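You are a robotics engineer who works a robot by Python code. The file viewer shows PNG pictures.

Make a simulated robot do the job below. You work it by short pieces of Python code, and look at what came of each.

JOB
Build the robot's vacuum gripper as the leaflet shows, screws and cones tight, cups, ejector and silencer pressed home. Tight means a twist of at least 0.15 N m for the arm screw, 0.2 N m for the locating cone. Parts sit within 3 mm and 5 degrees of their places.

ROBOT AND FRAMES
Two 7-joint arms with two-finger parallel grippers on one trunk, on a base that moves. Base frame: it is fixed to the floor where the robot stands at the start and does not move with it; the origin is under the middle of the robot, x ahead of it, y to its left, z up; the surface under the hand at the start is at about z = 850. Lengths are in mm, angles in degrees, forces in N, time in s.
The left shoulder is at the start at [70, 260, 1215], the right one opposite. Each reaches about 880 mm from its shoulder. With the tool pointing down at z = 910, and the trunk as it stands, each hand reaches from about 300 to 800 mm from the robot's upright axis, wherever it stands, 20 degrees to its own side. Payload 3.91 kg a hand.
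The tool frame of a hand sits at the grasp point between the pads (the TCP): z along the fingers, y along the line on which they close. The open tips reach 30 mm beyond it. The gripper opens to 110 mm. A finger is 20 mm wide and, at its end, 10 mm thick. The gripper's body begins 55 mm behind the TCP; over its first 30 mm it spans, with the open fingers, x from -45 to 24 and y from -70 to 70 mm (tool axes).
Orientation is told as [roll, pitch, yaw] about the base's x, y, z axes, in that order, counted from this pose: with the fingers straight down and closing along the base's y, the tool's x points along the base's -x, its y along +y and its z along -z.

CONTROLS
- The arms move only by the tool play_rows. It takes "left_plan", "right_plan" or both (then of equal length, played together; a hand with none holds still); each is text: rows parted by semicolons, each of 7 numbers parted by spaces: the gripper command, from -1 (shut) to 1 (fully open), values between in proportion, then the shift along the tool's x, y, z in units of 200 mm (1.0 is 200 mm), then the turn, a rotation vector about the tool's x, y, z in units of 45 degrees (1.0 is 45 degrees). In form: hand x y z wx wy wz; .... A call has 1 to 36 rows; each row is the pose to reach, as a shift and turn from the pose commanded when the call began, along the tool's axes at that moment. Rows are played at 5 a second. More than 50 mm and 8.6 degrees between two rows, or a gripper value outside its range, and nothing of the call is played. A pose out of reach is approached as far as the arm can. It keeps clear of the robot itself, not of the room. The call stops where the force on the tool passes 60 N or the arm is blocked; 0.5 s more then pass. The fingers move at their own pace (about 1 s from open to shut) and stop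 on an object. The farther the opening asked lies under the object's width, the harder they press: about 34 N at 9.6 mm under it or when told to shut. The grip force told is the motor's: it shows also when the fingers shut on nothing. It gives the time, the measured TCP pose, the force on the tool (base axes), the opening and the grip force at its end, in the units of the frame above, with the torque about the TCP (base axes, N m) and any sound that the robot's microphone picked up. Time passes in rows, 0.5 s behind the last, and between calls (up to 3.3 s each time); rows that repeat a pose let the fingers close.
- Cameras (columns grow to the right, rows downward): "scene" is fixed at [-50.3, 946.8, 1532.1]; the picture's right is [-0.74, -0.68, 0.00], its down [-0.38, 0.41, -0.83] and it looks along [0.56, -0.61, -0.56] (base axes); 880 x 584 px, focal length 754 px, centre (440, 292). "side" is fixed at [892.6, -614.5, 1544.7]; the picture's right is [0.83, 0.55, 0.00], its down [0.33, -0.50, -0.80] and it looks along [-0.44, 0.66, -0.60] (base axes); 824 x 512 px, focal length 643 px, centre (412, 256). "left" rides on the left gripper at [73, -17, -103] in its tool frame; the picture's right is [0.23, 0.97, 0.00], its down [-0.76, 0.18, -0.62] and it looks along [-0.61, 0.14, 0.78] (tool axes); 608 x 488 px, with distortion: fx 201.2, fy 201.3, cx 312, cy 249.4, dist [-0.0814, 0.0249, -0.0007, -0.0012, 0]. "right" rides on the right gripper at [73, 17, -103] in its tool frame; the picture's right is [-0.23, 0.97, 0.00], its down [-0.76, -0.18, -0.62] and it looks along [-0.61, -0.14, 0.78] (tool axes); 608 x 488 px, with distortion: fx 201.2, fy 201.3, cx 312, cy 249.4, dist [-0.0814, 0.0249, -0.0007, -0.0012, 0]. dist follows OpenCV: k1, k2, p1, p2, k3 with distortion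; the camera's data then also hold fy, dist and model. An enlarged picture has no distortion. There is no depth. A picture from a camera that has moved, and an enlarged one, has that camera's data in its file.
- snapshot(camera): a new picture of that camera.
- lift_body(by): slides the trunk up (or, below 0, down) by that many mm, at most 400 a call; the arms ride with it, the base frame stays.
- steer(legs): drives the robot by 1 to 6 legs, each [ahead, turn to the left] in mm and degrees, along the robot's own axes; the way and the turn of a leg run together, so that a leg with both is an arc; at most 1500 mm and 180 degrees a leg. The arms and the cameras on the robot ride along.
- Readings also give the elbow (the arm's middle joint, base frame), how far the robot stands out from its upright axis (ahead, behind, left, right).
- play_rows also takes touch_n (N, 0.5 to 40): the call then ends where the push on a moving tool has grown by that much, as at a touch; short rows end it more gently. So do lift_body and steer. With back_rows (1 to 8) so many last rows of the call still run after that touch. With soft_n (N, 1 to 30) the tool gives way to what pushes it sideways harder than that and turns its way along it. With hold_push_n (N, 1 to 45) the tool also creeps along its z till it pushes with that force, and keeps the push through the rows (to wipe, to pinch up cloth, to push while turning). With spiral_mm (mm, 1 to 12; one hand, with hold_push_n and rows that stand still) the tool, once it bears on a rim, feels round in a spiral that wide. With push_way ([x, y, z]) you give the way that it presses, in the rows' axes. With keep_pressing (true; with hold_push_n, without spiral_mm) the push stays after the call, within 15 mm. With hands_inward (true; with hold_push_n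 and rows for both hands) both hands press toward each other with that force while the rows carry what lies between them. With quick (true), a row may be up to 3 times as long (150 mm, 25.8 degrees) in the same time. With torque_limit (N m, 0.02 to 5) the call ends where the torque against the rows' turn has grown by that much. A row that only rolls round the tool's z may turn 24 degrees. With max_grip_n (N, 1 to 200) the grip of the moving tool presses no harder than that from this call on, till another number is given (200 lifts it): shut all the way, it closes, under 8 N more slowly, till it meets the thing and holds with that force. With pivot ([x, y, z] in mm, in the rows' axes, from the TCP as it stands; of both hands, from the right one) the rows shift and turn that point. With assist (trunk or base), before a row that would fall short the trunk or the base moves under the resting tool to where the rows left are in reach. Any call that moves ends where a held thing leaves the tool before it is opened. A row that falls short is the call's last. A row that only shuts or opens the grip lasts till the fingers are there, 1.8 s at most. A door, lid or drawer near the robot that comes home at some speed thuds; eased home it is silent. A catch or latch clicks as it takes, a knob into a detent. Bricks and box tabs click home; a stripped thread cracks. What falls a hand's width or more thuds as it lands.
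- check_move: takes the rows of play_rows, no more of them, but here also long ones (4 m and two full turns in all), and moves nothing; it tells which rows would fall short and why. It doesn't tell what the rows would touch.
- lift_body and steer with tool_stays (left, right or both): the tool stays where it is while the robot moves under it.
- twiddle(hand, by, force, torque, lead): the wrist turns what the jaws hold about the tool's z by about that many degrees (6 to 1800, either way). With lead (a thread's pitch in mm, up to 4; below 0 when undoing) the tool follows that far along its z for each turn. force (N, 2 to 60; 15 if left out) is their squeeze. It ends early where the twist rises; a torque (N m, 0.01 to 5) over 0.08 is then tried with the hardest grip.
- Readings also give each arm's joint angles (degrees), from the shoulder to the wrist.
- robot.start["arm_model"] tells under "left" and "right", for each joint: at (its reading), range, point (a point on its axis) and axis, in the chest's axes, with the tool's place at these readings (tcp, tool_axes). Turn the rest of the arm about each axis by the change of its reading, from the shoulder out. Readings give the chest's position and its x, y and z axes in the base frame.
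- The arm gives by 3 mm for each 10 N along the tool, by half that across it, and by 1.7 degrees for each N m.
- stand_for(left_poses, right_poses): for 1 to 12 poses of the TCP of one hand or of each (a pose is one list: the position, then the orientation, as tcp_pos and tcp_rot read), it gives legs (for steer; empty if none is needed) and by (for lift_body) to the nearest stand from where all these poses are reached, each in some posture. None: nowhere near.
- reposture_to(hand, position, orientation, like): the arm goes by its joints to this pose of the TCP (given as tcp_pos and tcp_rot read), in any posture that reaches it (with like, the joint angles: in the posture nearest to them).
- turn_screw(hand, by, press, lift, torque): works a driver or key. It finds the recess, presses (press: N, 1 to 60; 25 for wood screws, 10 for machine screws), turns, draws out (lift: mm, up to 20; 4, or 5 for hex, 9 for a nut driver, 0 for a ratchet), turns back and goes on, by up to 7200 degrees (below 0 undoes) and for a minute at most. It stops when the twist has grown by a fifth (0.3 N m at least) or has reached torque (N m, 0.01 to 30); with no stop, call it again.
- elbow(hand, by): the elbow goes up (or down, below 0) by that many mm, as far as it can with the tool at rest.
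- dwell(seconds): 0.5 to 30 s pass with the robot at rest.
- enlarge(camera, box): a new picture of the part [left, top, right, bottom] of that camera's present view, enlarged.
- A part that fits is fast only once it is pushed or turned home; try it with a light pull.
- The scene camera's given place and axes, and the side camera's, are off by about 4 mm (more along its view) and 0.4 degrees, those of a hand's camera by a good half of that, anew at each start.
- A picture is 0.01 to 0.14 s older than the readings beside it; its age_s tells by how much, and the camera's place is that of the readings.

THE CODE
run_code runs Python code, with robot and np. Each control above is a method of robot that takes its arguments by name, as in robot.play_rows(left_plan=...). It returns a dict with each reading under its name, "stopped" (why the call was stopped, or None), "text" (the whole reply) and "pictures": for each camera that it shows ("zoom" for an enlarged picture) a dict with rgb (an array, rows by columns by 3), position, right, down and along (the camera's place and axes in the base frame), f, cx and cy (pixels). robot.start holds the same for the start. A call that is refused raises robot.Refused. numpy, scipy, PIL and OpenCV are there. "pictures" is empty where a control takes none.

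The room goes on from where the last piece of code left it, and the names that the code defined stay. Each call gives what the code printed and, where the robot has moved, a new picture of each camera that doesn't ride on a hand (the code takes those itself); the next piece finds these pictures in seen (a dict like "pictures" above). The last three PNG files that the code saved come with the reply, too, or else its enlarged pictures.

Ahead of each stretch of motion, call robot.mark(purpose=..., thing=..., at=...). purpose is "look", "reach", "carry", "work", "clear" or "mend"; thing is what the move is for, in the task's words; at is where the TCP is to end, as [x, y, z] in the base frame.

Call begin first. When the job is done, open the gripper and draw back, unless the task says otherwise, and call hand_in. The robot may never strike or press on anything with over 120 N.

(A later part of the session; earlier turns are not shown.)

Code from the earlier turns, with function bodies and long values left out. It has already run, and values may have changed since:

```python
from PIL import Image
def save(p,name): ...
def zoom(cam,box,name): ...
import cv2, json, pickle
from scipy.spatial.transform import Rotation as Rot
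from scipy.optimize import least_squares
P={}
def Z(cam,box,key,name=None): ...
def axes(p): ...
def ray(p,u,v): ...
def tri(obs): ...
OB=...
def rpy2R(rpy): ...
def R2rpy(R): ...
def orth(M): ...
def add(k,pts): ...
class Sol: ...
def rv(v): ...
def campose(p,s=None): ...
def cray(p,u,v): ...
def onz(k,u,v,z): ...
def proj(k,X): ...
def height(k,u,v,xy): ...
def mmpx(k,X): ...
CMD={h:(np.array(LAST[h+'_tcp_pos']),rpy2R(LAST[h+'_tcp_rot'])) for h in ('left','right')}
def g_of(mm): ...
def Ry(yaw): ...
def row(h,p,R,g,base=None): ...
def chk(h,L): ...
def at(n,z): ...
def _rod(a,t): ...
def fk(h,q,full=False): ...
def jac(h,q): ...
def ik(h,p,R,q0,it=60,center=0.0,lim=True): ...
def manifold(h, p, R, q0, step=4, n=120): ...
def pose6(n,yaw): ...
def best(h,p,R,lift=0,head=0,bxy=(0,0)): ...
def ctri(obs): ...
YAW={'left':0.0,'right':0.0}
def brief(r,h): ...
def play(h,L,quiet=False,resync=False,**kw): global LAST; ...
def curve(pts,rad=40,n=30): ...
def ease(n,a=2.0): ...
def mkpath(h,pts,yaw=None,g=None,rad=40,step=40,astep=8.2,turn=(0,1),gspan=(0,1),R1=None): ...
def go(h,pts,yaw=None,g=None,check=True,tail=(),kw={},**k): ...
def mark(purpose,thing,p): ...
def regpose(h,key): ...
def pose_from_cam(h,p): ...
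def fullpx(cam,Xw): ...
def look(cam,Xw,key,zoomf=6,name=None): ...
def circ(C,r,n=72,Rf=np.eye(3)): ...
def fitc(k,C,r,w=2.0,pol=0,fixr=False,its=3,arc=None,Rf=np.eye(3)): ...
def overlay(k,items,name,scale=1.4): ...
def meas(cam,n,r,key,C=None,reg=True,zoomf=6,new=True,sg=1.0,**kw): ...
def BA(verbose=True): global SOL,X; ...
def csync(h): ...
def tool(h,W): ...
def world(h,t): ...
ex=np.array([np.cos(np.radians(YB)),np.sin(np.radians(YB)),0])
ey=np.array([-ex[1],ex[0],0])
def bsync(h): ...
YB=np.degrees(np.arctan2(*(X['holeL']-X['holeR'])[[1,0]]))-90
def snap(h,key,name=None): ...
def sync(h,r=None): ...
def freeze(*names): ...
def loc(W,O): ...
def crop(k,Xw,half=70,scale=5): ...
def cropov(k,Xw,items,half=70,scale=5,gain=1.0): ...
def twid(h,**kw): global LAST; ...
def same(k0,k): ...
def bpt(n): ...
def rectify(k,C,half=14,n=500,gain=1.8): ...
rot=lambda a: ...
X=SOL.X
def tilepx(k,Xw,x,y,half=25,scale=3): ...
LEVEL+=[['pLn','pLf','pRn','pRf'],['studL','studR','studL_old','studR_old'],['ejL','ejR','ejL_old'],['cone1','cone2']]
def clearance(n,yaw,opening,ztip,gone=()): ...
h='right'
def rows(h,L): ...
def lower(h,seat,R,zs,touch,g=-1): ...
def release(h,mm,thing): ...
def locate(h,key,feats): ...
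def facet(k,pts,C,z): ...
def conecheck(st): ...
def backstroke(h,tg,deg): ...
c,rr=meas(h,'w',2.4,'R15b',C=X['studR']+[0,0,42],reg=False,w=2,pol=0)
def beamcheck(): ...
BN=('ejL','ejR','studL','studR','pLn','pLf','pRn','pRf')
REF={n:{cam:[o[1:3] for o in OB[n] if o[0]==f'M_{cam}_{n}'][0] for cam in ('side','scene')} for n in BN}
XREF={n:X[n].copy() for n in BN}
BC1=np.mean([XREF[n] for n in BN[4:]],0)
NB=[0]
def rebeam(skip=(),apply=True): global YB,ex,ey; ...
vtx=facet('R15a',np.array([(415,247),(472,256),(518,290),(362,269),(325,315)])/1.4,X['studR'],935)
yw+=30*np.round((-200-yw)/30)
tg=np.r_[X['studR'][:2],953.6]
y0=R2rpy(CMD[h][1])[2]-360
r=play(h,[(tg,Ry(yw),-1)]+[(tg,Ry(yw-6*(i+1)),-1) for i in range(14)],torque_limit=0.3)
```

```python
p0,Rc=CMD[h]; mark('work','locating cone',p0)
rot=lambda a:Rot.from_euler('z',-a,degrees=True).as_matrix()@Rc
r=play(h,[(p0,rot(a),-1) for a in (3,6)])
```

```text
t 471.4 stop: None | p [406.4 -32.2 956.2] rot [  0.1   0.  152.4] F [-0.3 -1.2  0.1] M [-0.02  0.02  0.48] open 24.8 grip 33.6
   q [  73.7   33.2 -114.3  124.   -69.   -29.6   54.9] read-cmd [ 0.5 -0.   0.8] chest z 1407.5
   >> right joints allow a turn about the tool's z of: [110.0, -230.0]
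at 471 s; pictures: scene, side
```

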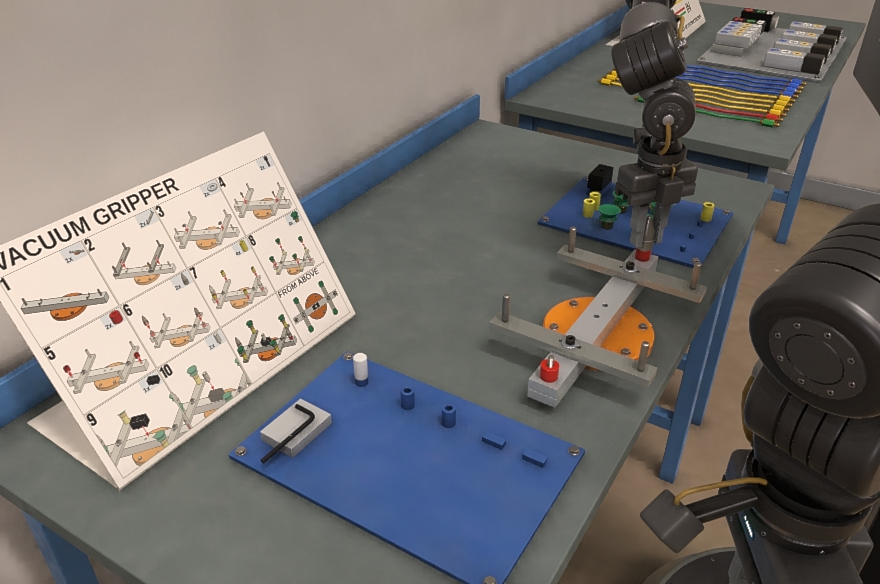

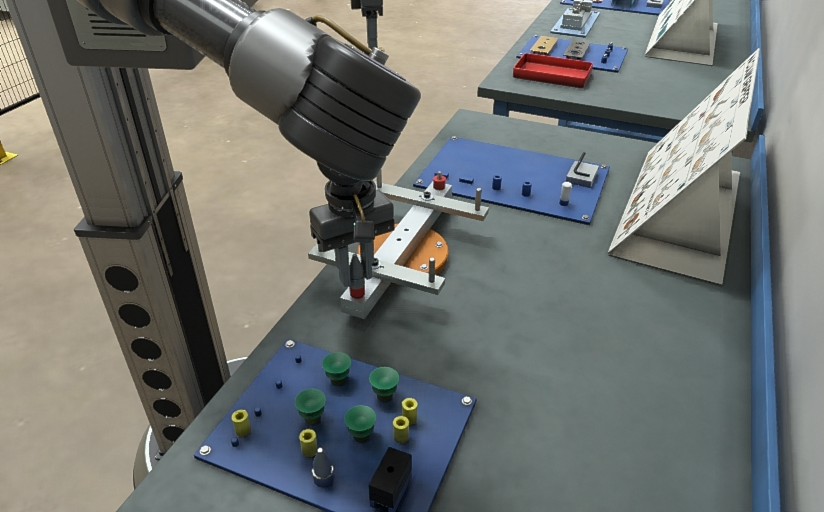

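```python
YAW[h]=-208.
release(h,36,'locating cone')
p0=CMD[h][0]; hov=at('cone2',925)
mark('reach','locating cone',at('cone2',892))
r=go(h,[[p0[0],p0[1],1025],[hov[0],hov[1],1005],hov],yaw=-190,rad=[22,55],step=36,turn=(.15,.9))
snap(h,'R16','b.png')
locate(h,'R16',[('cone2',2.4,-1),('cup4',20,0),('yel3',10,0),('yel2',10,0)])
print(tool(h,X['cone2']))
look(h,X['cone2']-[0,0,30],'R16a',5); overlay('R16a',[circ(X['cone2'],2.4,12),circ(X['cone2']-[0,0,38],13,36),circ(X['cone2']-[0,0,56],13,36)],'a.png')
```

```text
t 475.1 stop: None | p [ 554.8 -292.1  925.2] rot [  0.2   0.  170.2] F [ 0.1 -0.3  0.3] M [-0.03 -0.03  0.03] open 35.9 grip 0.0
   q [  76.2   72.5 -122.   101.5  -46.2  -12.3  -25.9] read-cmd [ 2.96 -0.39  0.2 ] chest z 1403.7
   >> right joints allow a turn about the tool's z of: [200.0, -150.0]
R16 pose [ 554.33 -291.84  924.58] [  0.22  -0.05 170.2 ] | cam-read [ 0.31  0.41 -0.2 ] pose-cmd [ 2.49 -0.13 -0.42]
cone2 R16_cone2 [ 553.16 -291.78  913.28] d [ 1.32 -0.07] r 2.43 e 0.04
cup4 R16_cup4 [ 553.24 -216.84  893.37] d [ 1.31 -0.09] r 19.91 e 0.03
yel3 R16_yel3 [ 596.94 -190.39  887.06] d [ 1.36 -0.12] r 9.96 e 0.02
yel2 R16_yel2 [ 512.91 -271.16  887.06] d [ 1.42 -0.17] r 9.97 e 0.02
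   -> [ 553.36 -291.81  924.7 ] [  0.24  -0.11 170.23] minus cmd [ 1.52 -0.1  -0.3 ] minus read [-1.44  0.29 -0.5 ]
[-1.29  0.08 11.5 ]
at 475 s; pictures: scene, side, b.png, a.png
```

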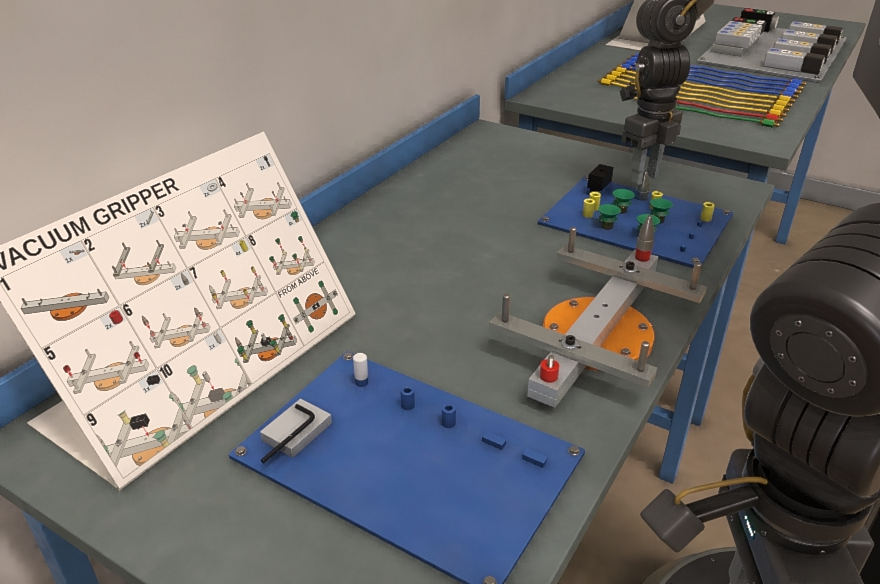

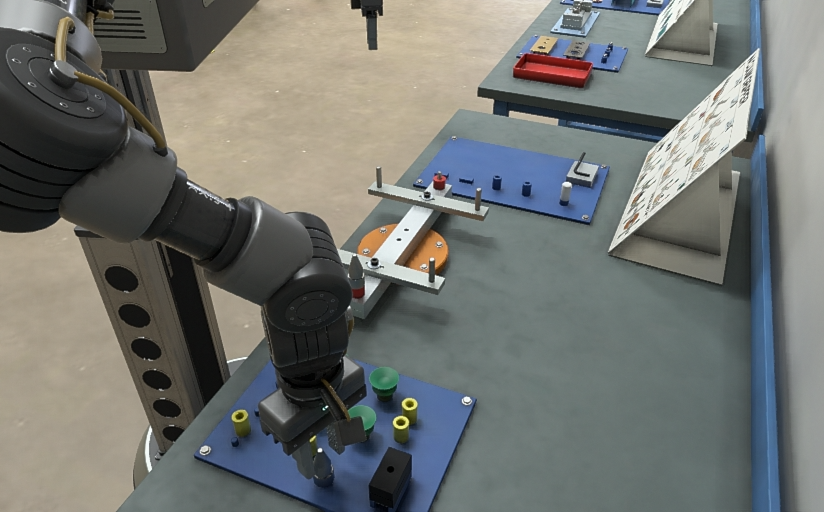

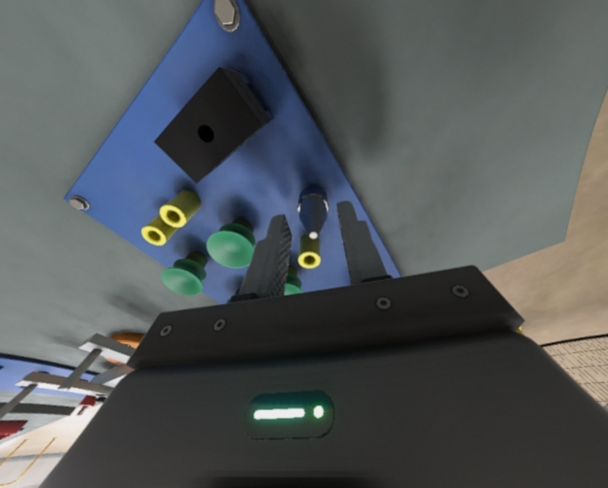

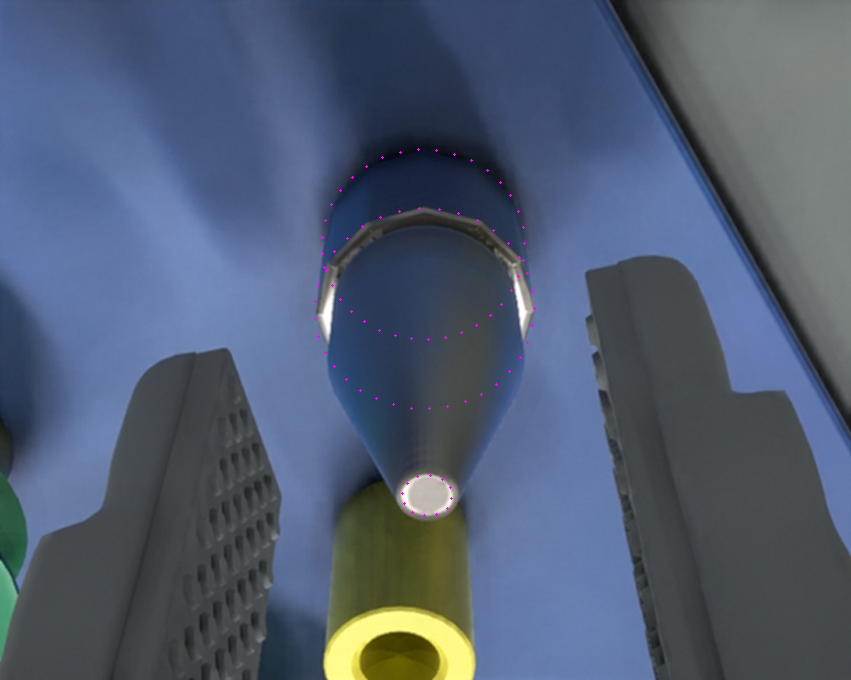

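```python
vtx=facet('R16a',np.array([(424,207),(479,220),(519,259),(534,310),(368,224),(330,266),(317,316)])/1.4,X['cone2'],875)
yw=vtx+15; yw+=30*np.round((-190-yw)/30); print('yaw',yw,clearance('cone2',yw,36,861,['red1','red2','cone1']))
bsync(h); Rt=Ry(yw); tg=at('cone2',895)
mark('reach','locating cone',tg)
r=go(h,[tg],yaw=yw,step=14,astep=5,tail=[(tg,Rt,-1)])
snap(h,'R17')
locate(h,'R17',[('cup4',20,0),('yel3',10,0),('yel4',10,0)])
c,rr=meas(h,'w',2.4,'R17b',C=X['cone2'],reg=False,w=2,pol=-1); inh=tool(h,c); print('tip in tool',inh)
assert 23<r['right_opening']<26.5 and abs(inh[0])<1.5
freeze('cone2'); bot=np.array([inh[0],0,inh[2]+55.9])
bsync(h); p0=CMD[h][0]; Rt=Ry(-135)
hov=X['studL']+[0,0,9]-Rt@bot
mark('carry','locating cone',hov-[0,0,18])
r=go(h,[[p0[0],p0[1],1015],[530,60,1015],[hov[0],hov[1],1012],hov],yaw=-135,rad=[60,150,25],step=38,turn=(.15,.9))
snap(h,'R18','b.png')
locate(h,'R18',[('ejR',4.35,1),('ejL',4.35,1)])
print('cone bottom - stud',world(h,bot)-X['studL'])
look(h,world(h,bot),'R18a',5); overlay('R18a',[circ(world(h,bot),13,36),circ(X['studL']-[0,0,14],11.8,36),circ(X['studL']-[0,0,34],12,36)],'a.png')
```

```text
[ -22.8  -51.3  -81.3 -111.7    7.1   38.6   69.1] vertex at 8.232151656509492
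yaw -186.7678483434905 (np.float64(21.78834457405175), 'cup4')
t 477.0 stop: None | p [ 553.1 -292.4  896.5] rot [ -0.1   0.  173.2] F [0.2 0.4 0.2] M [ 0.03  0.01 -0.01] open 24.6 grip 34.1
   q [  71.6   69.8 -122.6   97.6  -40.8  -12.   -30. ] read-cmd [ 1.06 -0.69  1.5 ] chest z 1403.7
   >> right joints allow a turn about the tool's z of: [210.0, -140.0]
R17 pose [ 552.5  -291.87  895.36] [ -0.05   0.05 173.37] | cam-read [-0.15  1.3  -1.95] pose-cmd [ 0.45 -0.15  0.36]
cup4 R17_cup4 [ 551.59 -216.99  893.29] d [-0.47 -0.25] r 20.00 e 0.02
yel3 R17_yel3 [ 595.34 -190.45  886.97] d [-0.42 -0.2 ] r 10.01 e 0.04
yel4 R17_yel4 [ 588.16 -159.74  886.97] d [-0.44  0.02] r 10.04 e 0.05
   -> [ 552.77 -291.6   895.3 ] [ -0.02   0.05 173.35] minus cmd [0.73 0.12 0.3 ] minus read [-0.33  0.8  -1.2 ]
w R17b [ 552.06 -291.47  913.22] d [0.07 0.27] r 2.44 e 0.04
tip in tool [ -0.7   -0.05 -17.92]
t 482.0 stop: None | p [346.4 305.9 980.6] rot [   0.2    0.5 -135. ] F [-0.3 -0.9 -1.3] M [ 0.02  0.01 -0.01] open 24.6 grip 33.7
   q [  79.8  -18.1 -112.8   67.7  -68.2   -2.2  -18.6] read-cmd [0.28 0.79 2.18] chest z 1409.7
   >> right joints allow a turn about the tool's z of: [200.0, -160.0]
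R18 pose [345.74 305.86 979.61] [   0.2     0.37 -134.89] | cam-read [-0.33 -0.61 -1.43] pose-cmd [-0.38  0.74  1.19]
ejR R18_ejR [378.7  121.57 897.43] d [-0.11  1.49] r 4.36 e 0.04
ejL R18_ejL [373.02 152.99 897.42] d [-0.12  1.67] r 4.35 e 0.04
   -> [345.86 305.35 979.96] [   0.29    0.31 -134.88] minus cmd [-0.25  0.24  1.54] minus read [-0.54 -0.55 -0.64]
cone bottom - stud [ 0.06  0.19 10.56]
at 482 s; pictures: scene, side, b.png, a.png
```

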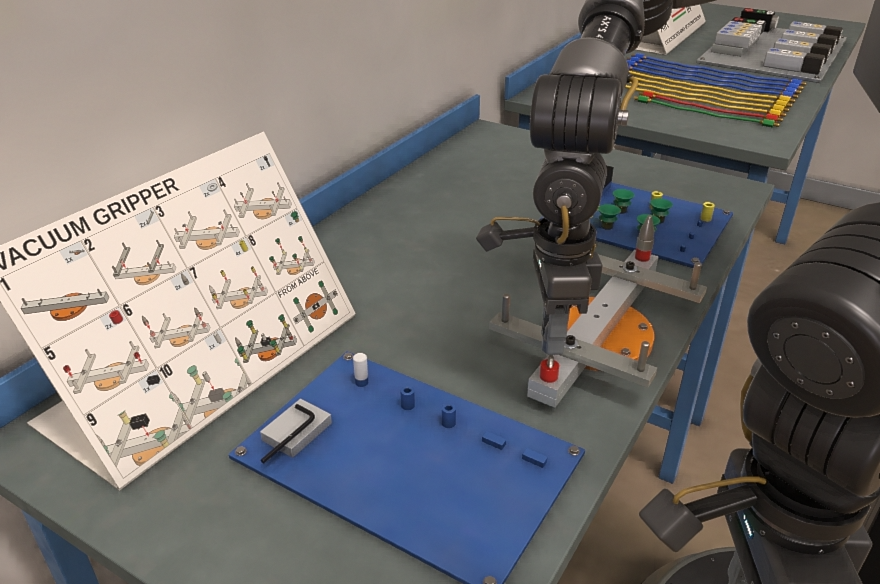

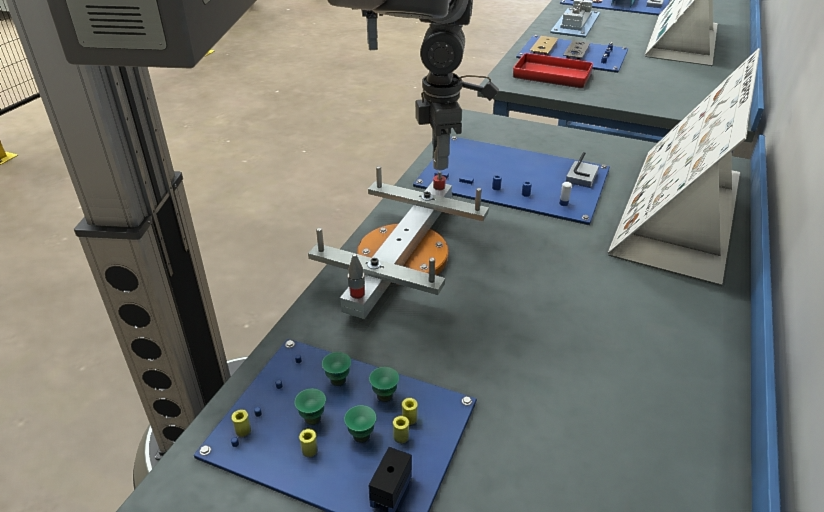

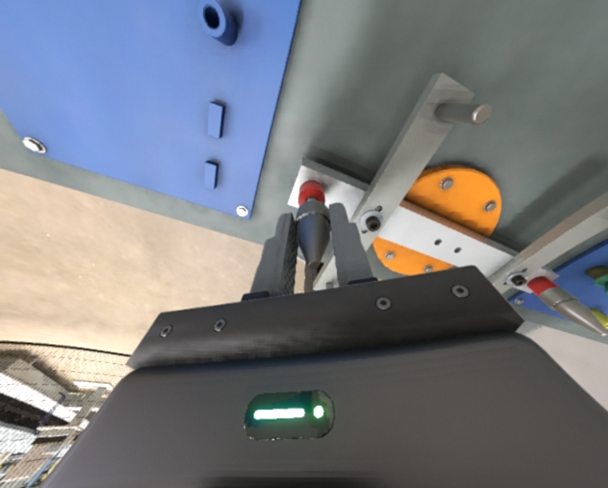

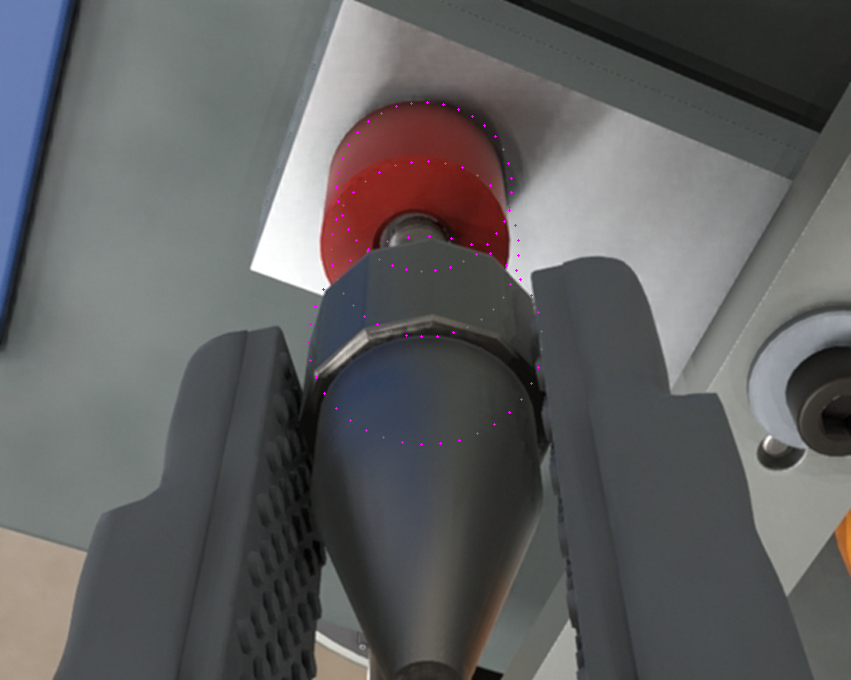

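```python
rebeam(skip=('studL','studR'))
OB['boltL1'].append
look(h,X['boltL1'],'R18c',6); overlay('R18c',[circ(X['boltL1'],4,12)],'b.png',1)
locate(h,'R18',[('ejR',4.35,1),('ejL',4.35,1)])
c,rr=meas(h,'w',11.9,'R18a',C=X['studL']-[0,0,14],new=False,reg=False,w=2,arc=(45-100,45+100),fixr=True)
print('spacer - stud',c-X['studL'],'cone bottom - spacer',world(h,bot)-c)
overlay('R18a',[circ(c,11.9,36)],'a.png')
```

```text
beam shift [-0.22 -0.16] turn -0.30 res 0.29 ['ejLsi', 'ejLsc', 'ejRsi', 'ejRsc', 'pLnsi', 'pLnsc', 'pLfsi', 'pRnsi', 'pRnsc']
YB 10.269258994557234 [406.79 -33.3  931.41] [345.56 304.69 931.43]
ejR R18_ejR [378.76 119.87 897.41] d [-0.03 -0.26] r 4.37 e 0.05
ejL R18_ejL [373.07 151.59 897.4 ] d [-0.05  0.22] r 4.38 e 0.04
   -> [345.92 305.11 980.11] [   0.33    0.28 -134.86] minus cmd [-0.2  -0.01  1.69] minus read [-0.48 -0.79 -0.49]
w R18a [345.44 305.74 917.42] d [-0.11  1.03] r 11.90 e 0.02
spacer - stud [ -0.11   1.03 -14.  ] cone bottom - spacer [ 0.27 -1.15 24.71]
at 482 s; pictures: b.png, a.png
```

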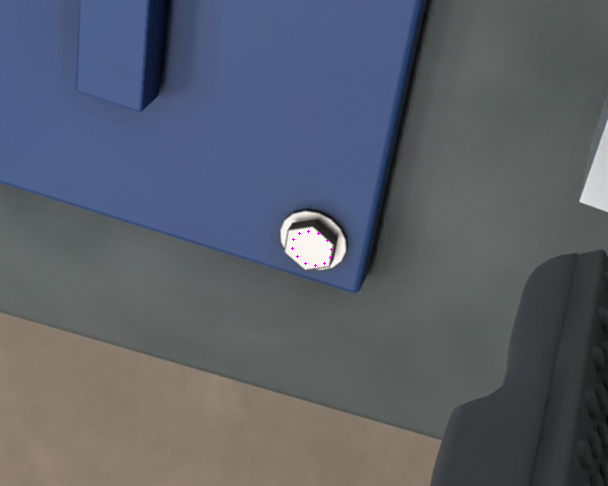

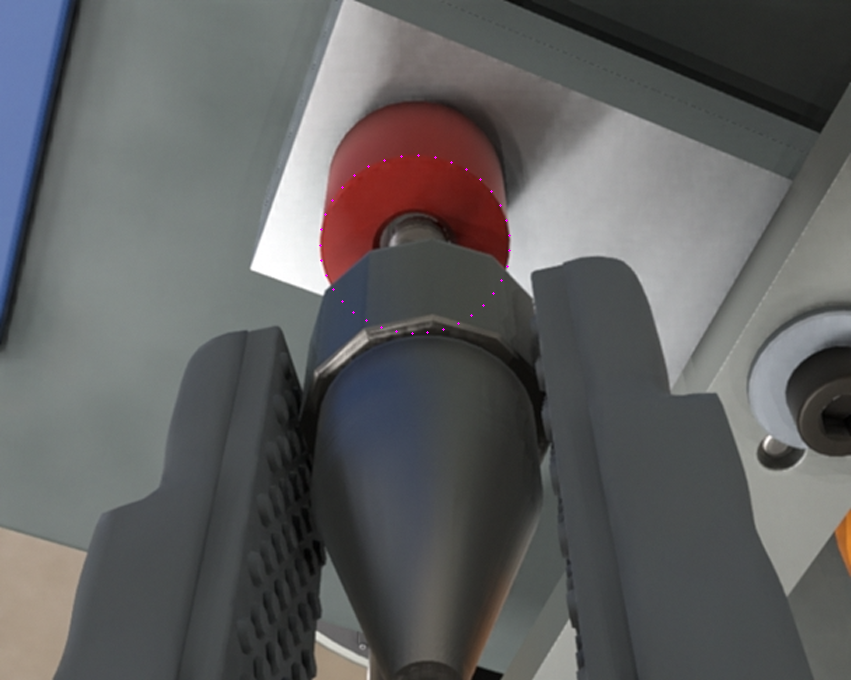

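```python
SL=X['studL']+[-0.1,0.75,0]
bsync(h); ent=SL-Rt@(bot*[0.6,1,1])
mark('carry','locating cone',ent-[0,0,9])
r=lower(h,ent,Rt,(6,2,0,-2,-4,-6,-8,-10,-12,-14),4)
snap(h,'R19')
locate(h,'R19',[('ejR',4.35,1),('ejL',4.35,1)])
print('cone bottom - stud',world(h,bot)-SL)
look(h,world(h,bot),'R19a',5); overlay('R19a',[circ(world(h,bot),13,36),circ(SL-[0,0,14],11.8,36),circ(SL-[0,0,34],12,36)],'a.png')
```

```text
t 484.4 stop: stopped in row 9 (right hand): the force on the tool changed by as much as was asked; the commanded pose now lies on the row's line, as far along as the tool got | p [346.3 306.5 960.3] rot [  -0.3   -0.1 -135. ] F [ 0.  -0.9 -2.8] M [-0.06 -0.04 -0.01] open 24.6 grip 33.8
   q [  77.6  -18.6 -114.4   64.4  -66.4   -2.   -20.9] read-cmd [0.56 0.74 4.9 ] chest z 1409.6
   >> right joints allow a turn about the tool's z of: [200.0, -160.0]
   >> stopped in row 9 (right hand): the force on the tool changed by as much as was asked; the commanded pose now lies on the row's line, as far along as the tool got
R19 pose [345.07 306.59 959.72] [  -0.21   -0.13 -134.93] | cam-read [-2.23 -0.18 -0.07] pose-cmd [-0.43 -0.11  0.22]
ejR R19_ejR [378.24 121.66 897.58] d [-0.72  1.91] r 4.36 e 0.05
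ejL R19_ejL [372.5  153.05 897.49] d [-0.68  1.85] r 4.36 e 0.04
   -> [345.55 306.05 960.13] [  -0.09   -0.18 -134.85] minus cmd [ 0.05 -0.65  0.63] minus read [-0.75 -0.45 -0.17]
cone bottom - stud [-0.52  0.06 -9.26]
at 484 s; pictures: scene, side, a.png
```

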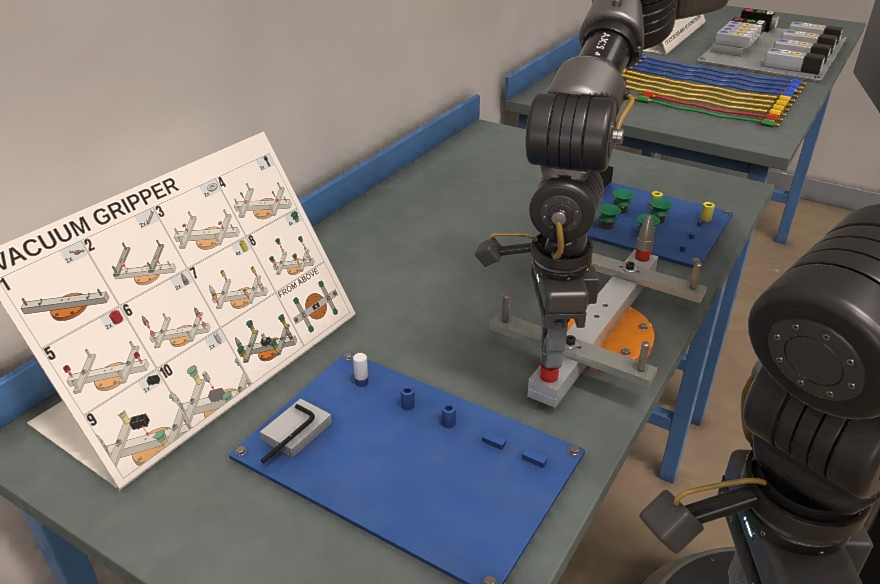

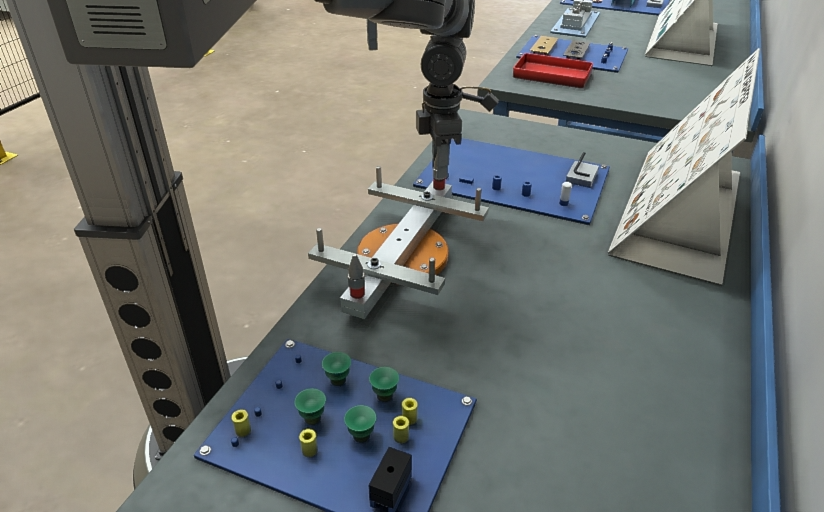

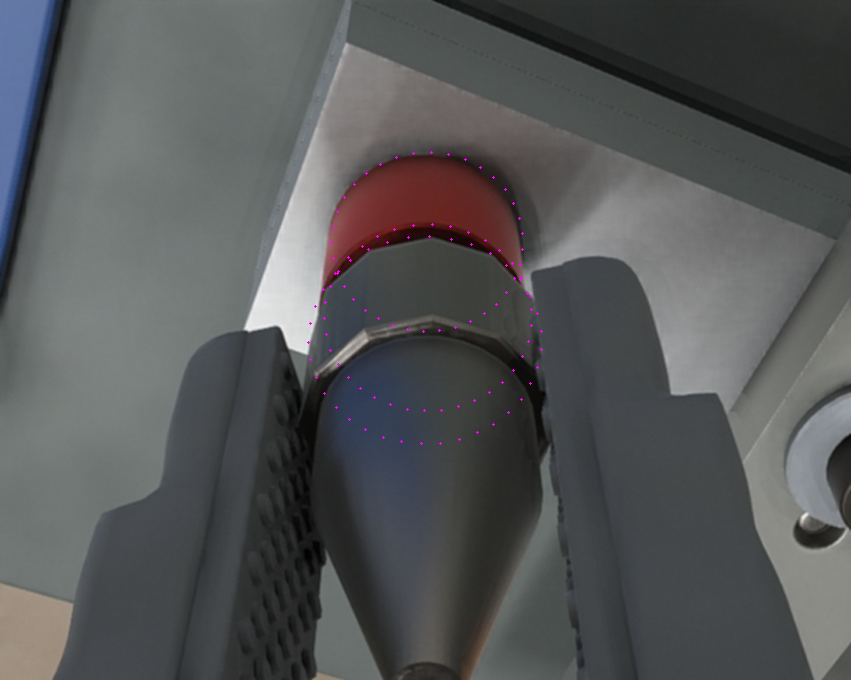

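```python
mark('work','locating cone',CMD[h][0]-[0,0,4])
r=twid(h,by=1200,force=15,torque=0.3,lead=1.25)
snap(h,'R20')
X['SL']=SL; conecheck('SL')
look(h,SL,'R20a',4.5); overlay('R20a',[circ(SL+[0,0,42],2.4,12),circ(SL-[0,0,14],11.8,36),circ(SL-[0,0,34],12,36)],'a.png')
```

```text
t 548.5 stop: None | p [347.8 308.  957.2] rot [-0.7 -0.1 15.3] F [0.5 0.3 0.2] M [-0.03 -0.03 -0.02] open 39.8 grip 0.1
   q [ 64.1 -17.2 -87.4  53.6 -83.6 -26.1 172.7] read-cmd [ 2.3  1.3 -2.3] chest z 1408.7
   >> fingers rolled: 742.0
   >> strokes: 9
R20 pose [347.24 308.46 956.49] [-0.68 -0.22 15.2 ] | cam-read [-0.    1.07 -0.51] pose-cmd [0.24 0.26 0.09]
at 548 s; pictures: scene, side, b.png, a.png
```

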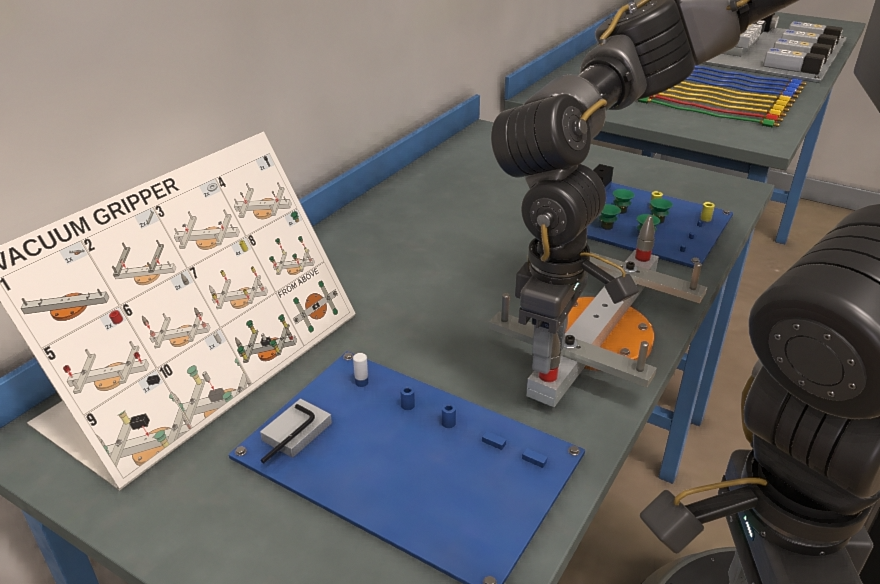

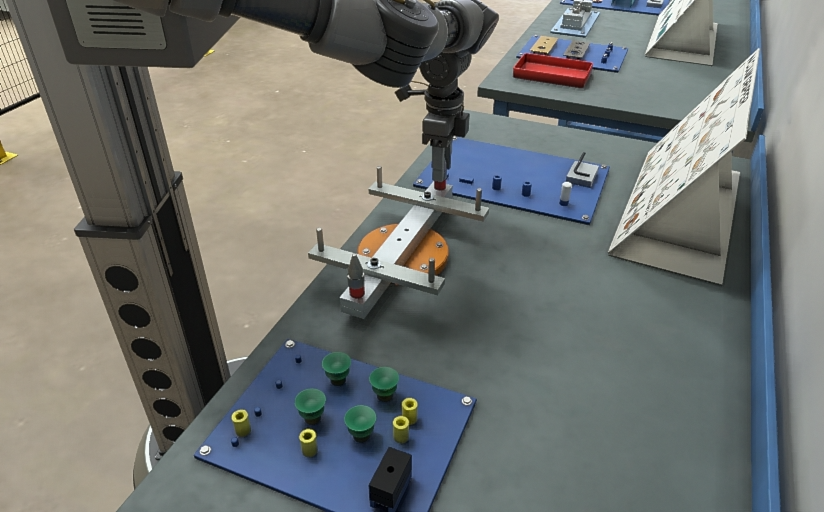

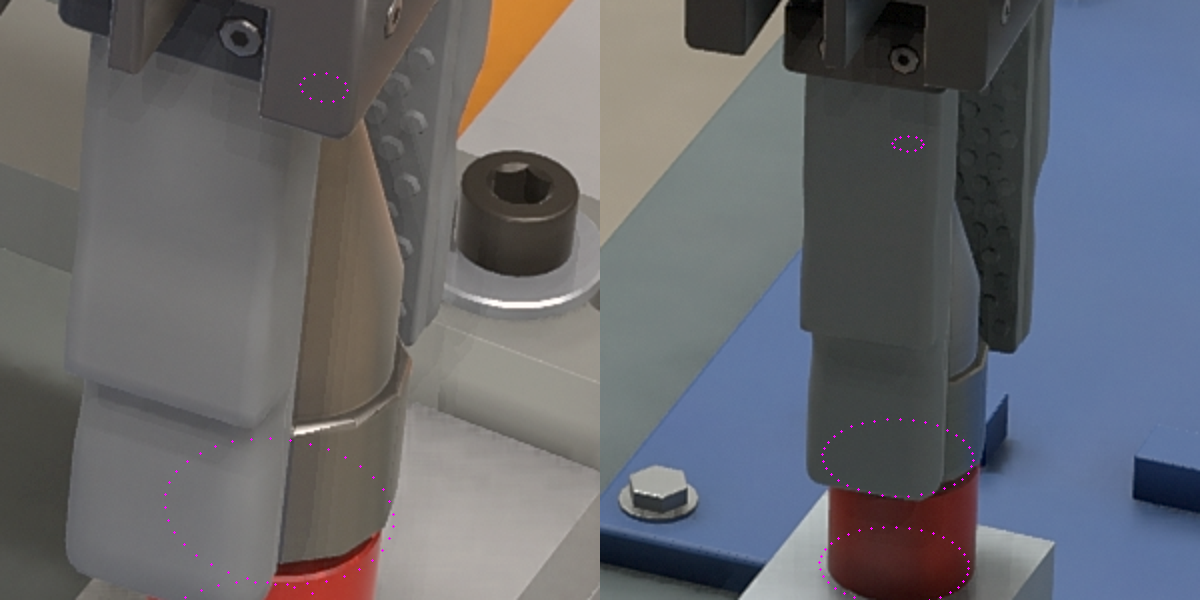

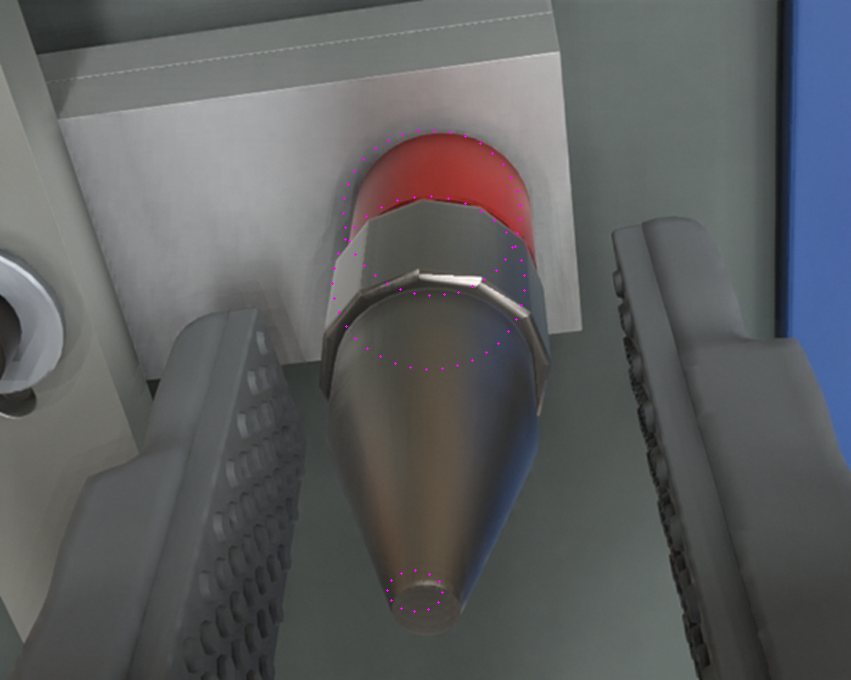

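```python
YAW[h]=15.3-360
rebeam(skip=('studL','studR'))
SL=X['studL']+[-0.1,0.6,0]; X['SL']=SL
locate(h,'R20',[('ejR',4.35,1),('ejL',4.35,1)])
sp,rr=meas(h,'w',12,'R20a',C=SL-[0,0,34],new=False,reg=False,w=2,arc=(195-70,195+70),fixr=True); print('spacer foot - stud',sp-SL)
tp,rr=meas(h,'w',3.0,'R20b',C=SL+[0,0,44],reg=False,w=1.5); print('tip height',height('R20b',*proj('R20b',tp),sp)-SL)
vtx=facet('R20a',np.array([(418,270),(480,277),(529,310),(363,291),(329,334)])/1.4,sp,937.5)
yw=vtx+15; yw+=30*np.round((-80-yw)/30); print(yw)
bsync(h); tg=np.r_[sp[:2],956.0]; print(tg,CMD[h][0])
mark('work','locating cone',tg)
r=backstroke(h,tg,yw-(R2rpy(CMD[h][1])[2]-360))
snap(h,'R21','b.png'); conecheck('SL')
look(h,SL,'R21a',4.5); overlay('R21a',[circ(SL+[0,0,42],2.4,12),circ(SL-[0,0,14],11.8,36),circ(SL-[0,0,34],12,36)],'a.png')
```

```text
beam shift [ 0.1  -0.11] turn -0.60 res 0.09 ['ejLsi', 'ejLsc', 'ejRsi', 'ejRsc', 'pLnsi', 'pLnsc', 'pLfsi', 'pRnsi', 'pRnsc']
YB 9.971232548517918 [406.2  -33.39 931.39] [346.71 304.97 931.41]
ejR R20_ejR [377.93 121.52 897.38] d [-1.07  1.31] r 4.37 e 0.04
ejL R20_ejL [372.43 153.   897.37] d [-1.04  1.52] r 4.37 e 0.04
   -> [347.47 307.95 956.86] [-0.76 -0.22 15.29] minus cmd [ 0.47 -0.25  0.46] minus read [-0.33 -0.05 -0.34]
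w R20a [346.21 306.35 897.41] d [-0.4   0.77] r 12.00 e 0.02
spacer foot - stud [ -0.4    0.77 -34.  ]
w R20b [346.52 305.98 975.41] d [-0.09  0.41] r 3.02 e 0.02
tip height [-0.4   0.41 44.33]
[-169.2  161.8  132.4 -141.  -111.8] vertex at 10.445020874947092
-94.55497912505291
[346.21 306.35 956.  ] [347.47 307.95 956.86]
t 551.6 stop: None | p [347.8 306.5 958. ] rot [  0.    0.1 -94.8] F [-0.1  0.9  0.3] M [ 0.    0.01 -0.03] open 39.8 grip 0.1
   q [  79.6  -19.7 -119.7   65.4  -62.1    1.5  -58. ] read-cmd [1.59 0.15 2.  ] chest z 1408.9
   >> right joints allow a turn about the tool's z of: [250.0, -120.0]
R21 pose [346.91 306.19 956.77] [  0.01   0.11 -94.86] | cam-read [-1.09 -1.51 -2.24] pose-cmd [ 0.7  -0.16  0.77]
Traceback (most recent call last):
  File "code93", line 13, in <module>
    snap(h,'R21','b.png'); conecheck('SL')
                           ~~~~~~~~~^^^^^^
  File "code82", line 6, in conecheck
    C=X[st]+[0,0,14]
      ~^^^^
KeyError: 'SL'
at 552 s; pictures: scene, side, b.png
```

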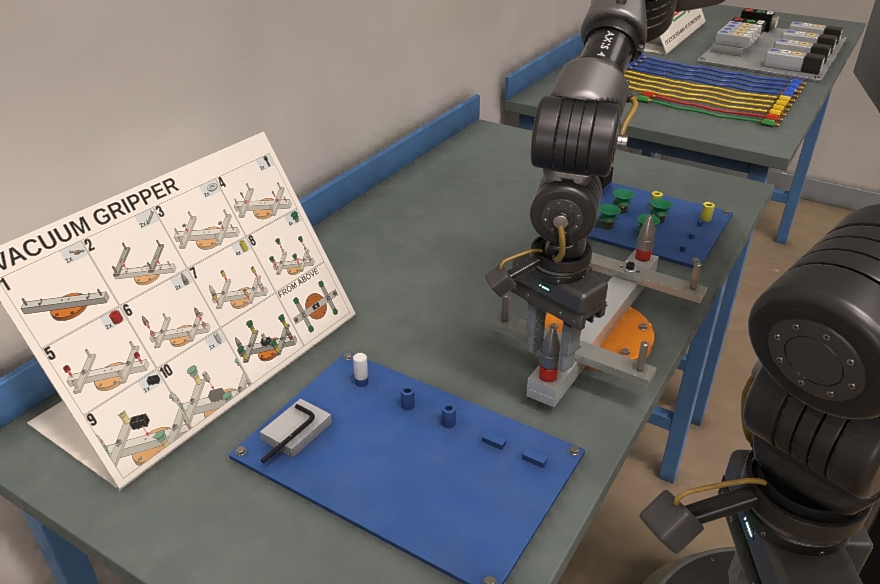

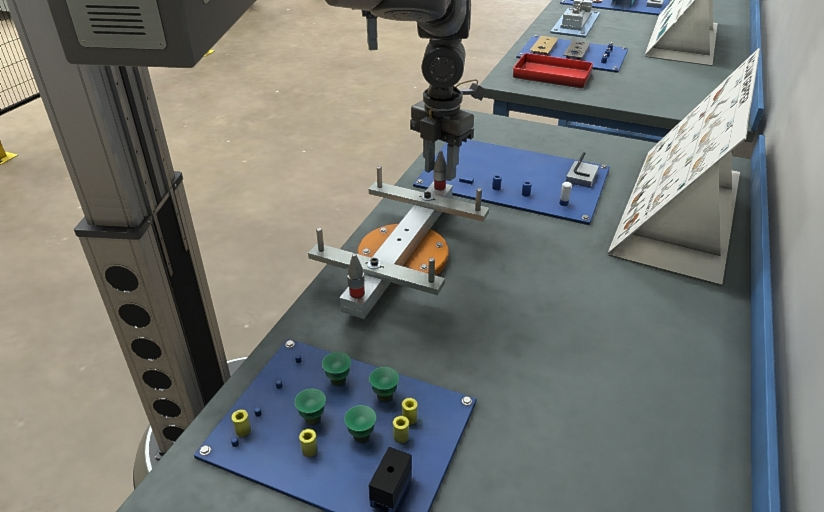

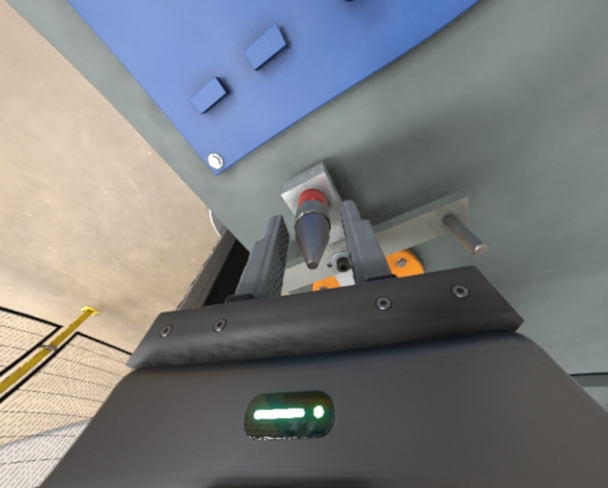

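```python
def conecheck(S):
    C=S+[0,0,14]
    look('scene',C,'sceneB',6);look('side',C,'sideB',6)
    it=[circ(S+[0,0,42],2.4,12),circ(S-[0,0,14],12,36),circ(S-[0,0,34],12,36)]
    Image.fromarray(np.hstack([cropov(k,C,it,150,2,1.3) for k in ('sceneB','sideB')])).save('b.png')
conecheck(SL)
look(h,SL,'R21a',4.5)
sp,rr=meas(h,'w',12,'R21a',C=SL-[0,0,34],new=False,reg=False,w=2,arc=(85-70,85+70),fixr=True); print('foot in tool',tool(h,sp))
tp,rr=meas(h,'w',3.0,'R21b',C=SL+[0,0,44.2],reg=False,w=1.5); print('tip in tool',tool(h,tp))
overlay('R21a',[circ(tp,3,12),circ(sp,12,36)],'a.png')
```

```text
w R21a [346.58 306.81 897.41] d [-0.03  1.24] r 12.00 e 0.02
foot in tool [ 0.48 -0.39 59.36]
w R21b [346.52 305.99 975.61] d [-0.09  0.42] r 3.01 e 0.02
tip in tool [ -0.2   -0.38 -18.84]
at 552 s; pictures: b.png, a.png
```

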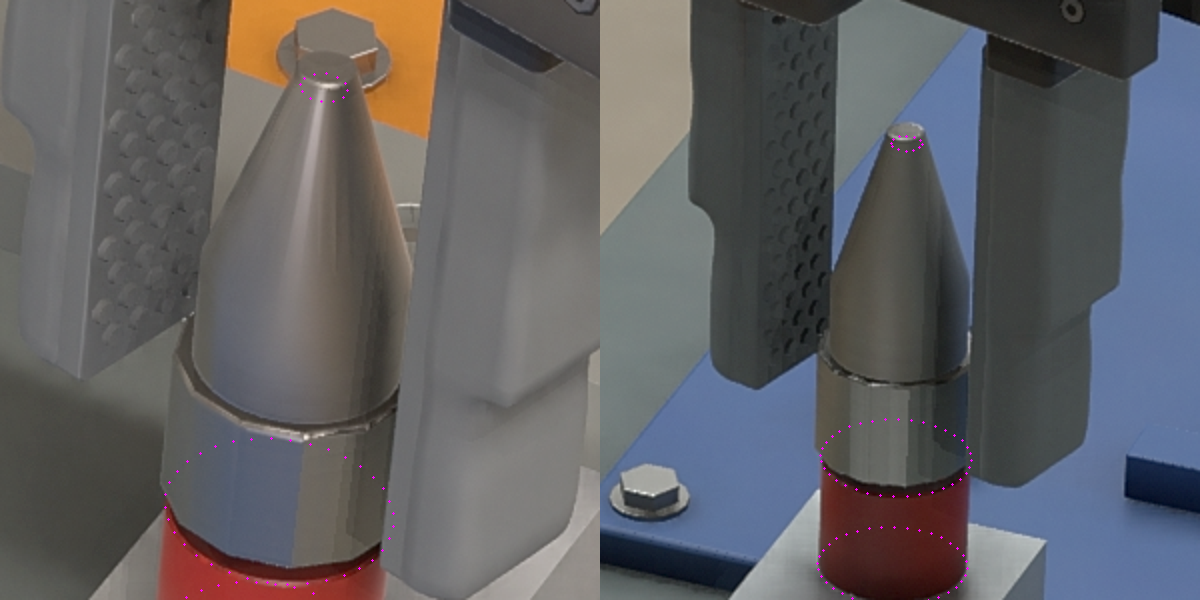

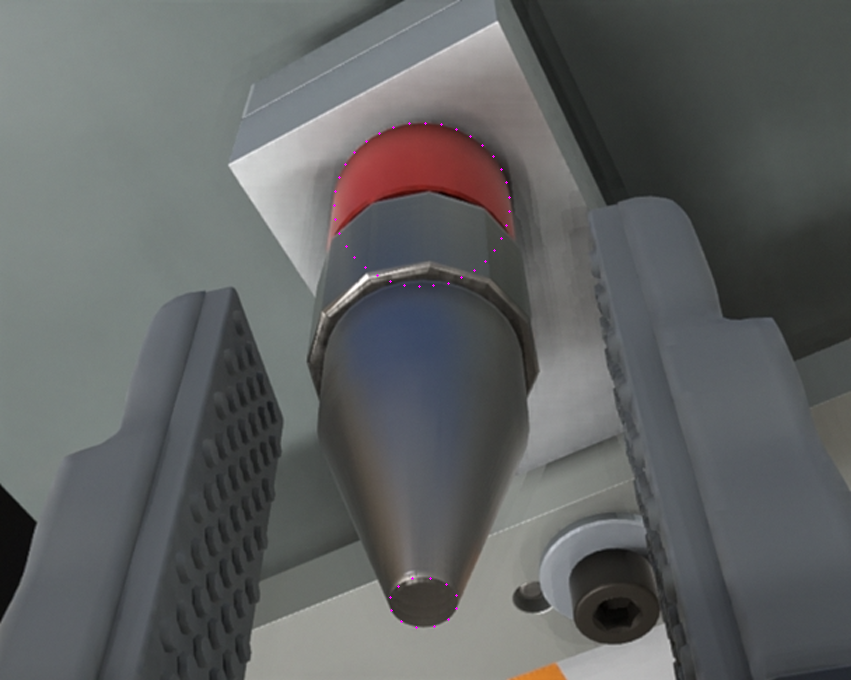

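```python
p0,Rc=CMD[h]; yS=YAW[h]
rot=lambda a:Rot.from_euler('z',-a,degrees=True).as_matrix()@Rc
go_=g_of(36)
mark('work','locating cone',p0)
fw=[12,35,58,81,104,127,143,150]
stroke=[(p0,rot(0),-1)]+[(p0,rot(a),-1) for a in fw]
back=[(p0,rot(150),go_)]+[(p0,rot(150-a),go_) for a in fw]
for i in range(4):
    r=play(h,(back if i else [])+stroke,torque_limit=0.25)
    if r['stopped']: break
YAW[h]=r['right_tcp_rot'][2]-360*(r['right_tcp_rot'][2]>0)
conecheck(SL)
```

```text
t 554.3 stop: None | p [347.  307.1 956.8] rot [ -0.1  -0.3 114.8] F [-0.5  3.3  0. ] M [0.01 0.08 0.06] open 24.8 grip 33.6
   q [  70.9  -16.9 -102.5   60.1  -74.8  -12.6   81.6] read-cmd [0.79 0.75 0.8 ] chest z 1411.0
   >> right joints allow a turn about the tool's z of: [90.0, -270.0]
t 559.3 stop: None | p [347.3 306.7 957.1] rot [ -0.1  -0.5 115.1] F [-0.8  3.4  0.2] M [-0.03 -0.05  0.03] open 24.8 grip 33.8
   q [  71.   -16.5 -102.5   60.8  -74.5  -12.6   81.6] read-cmd [1.09 0.35 1.1 ] chest z 1410.6
   >> right joints allow a turn about the tool's z of: [100.0, -270.0]
t 564.3 stop: None | p [347.4 306.6 957.1] rot [ -0.1  -0.4 115.2] F [0.7 3.3 0.1] M [ 0.16 -0.21 -0.01] open 24.8 grip 34.1
   q [  71.   -16.6 -102.5   60.6  -74.6  -12.4   81.5] read-cmd [1.19 0.25 1.1 ] chest z 1408.9
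   >> right joints allow a turn about the tool's z of: [100.0, -270.0]
t 569.4 stop: None | p [347.1 306.6 956.6] rot [ -0.1  -0.1 115.1] F [ 0.2  2.2 -0.3] M [-0.04 -0.1  -0.01] open 24.8 grip 34.4
   q [  71.2  -16.9 -102.9   60.5  -74.7  -12.3   81.9] read-cmd [0.89 0.25 0.6 ] chest z 1408.4
   >> right joints allow a turn about the tool's z of: [100.0, -270.0]
at 569 s; pictures: scene, side, b.png
```

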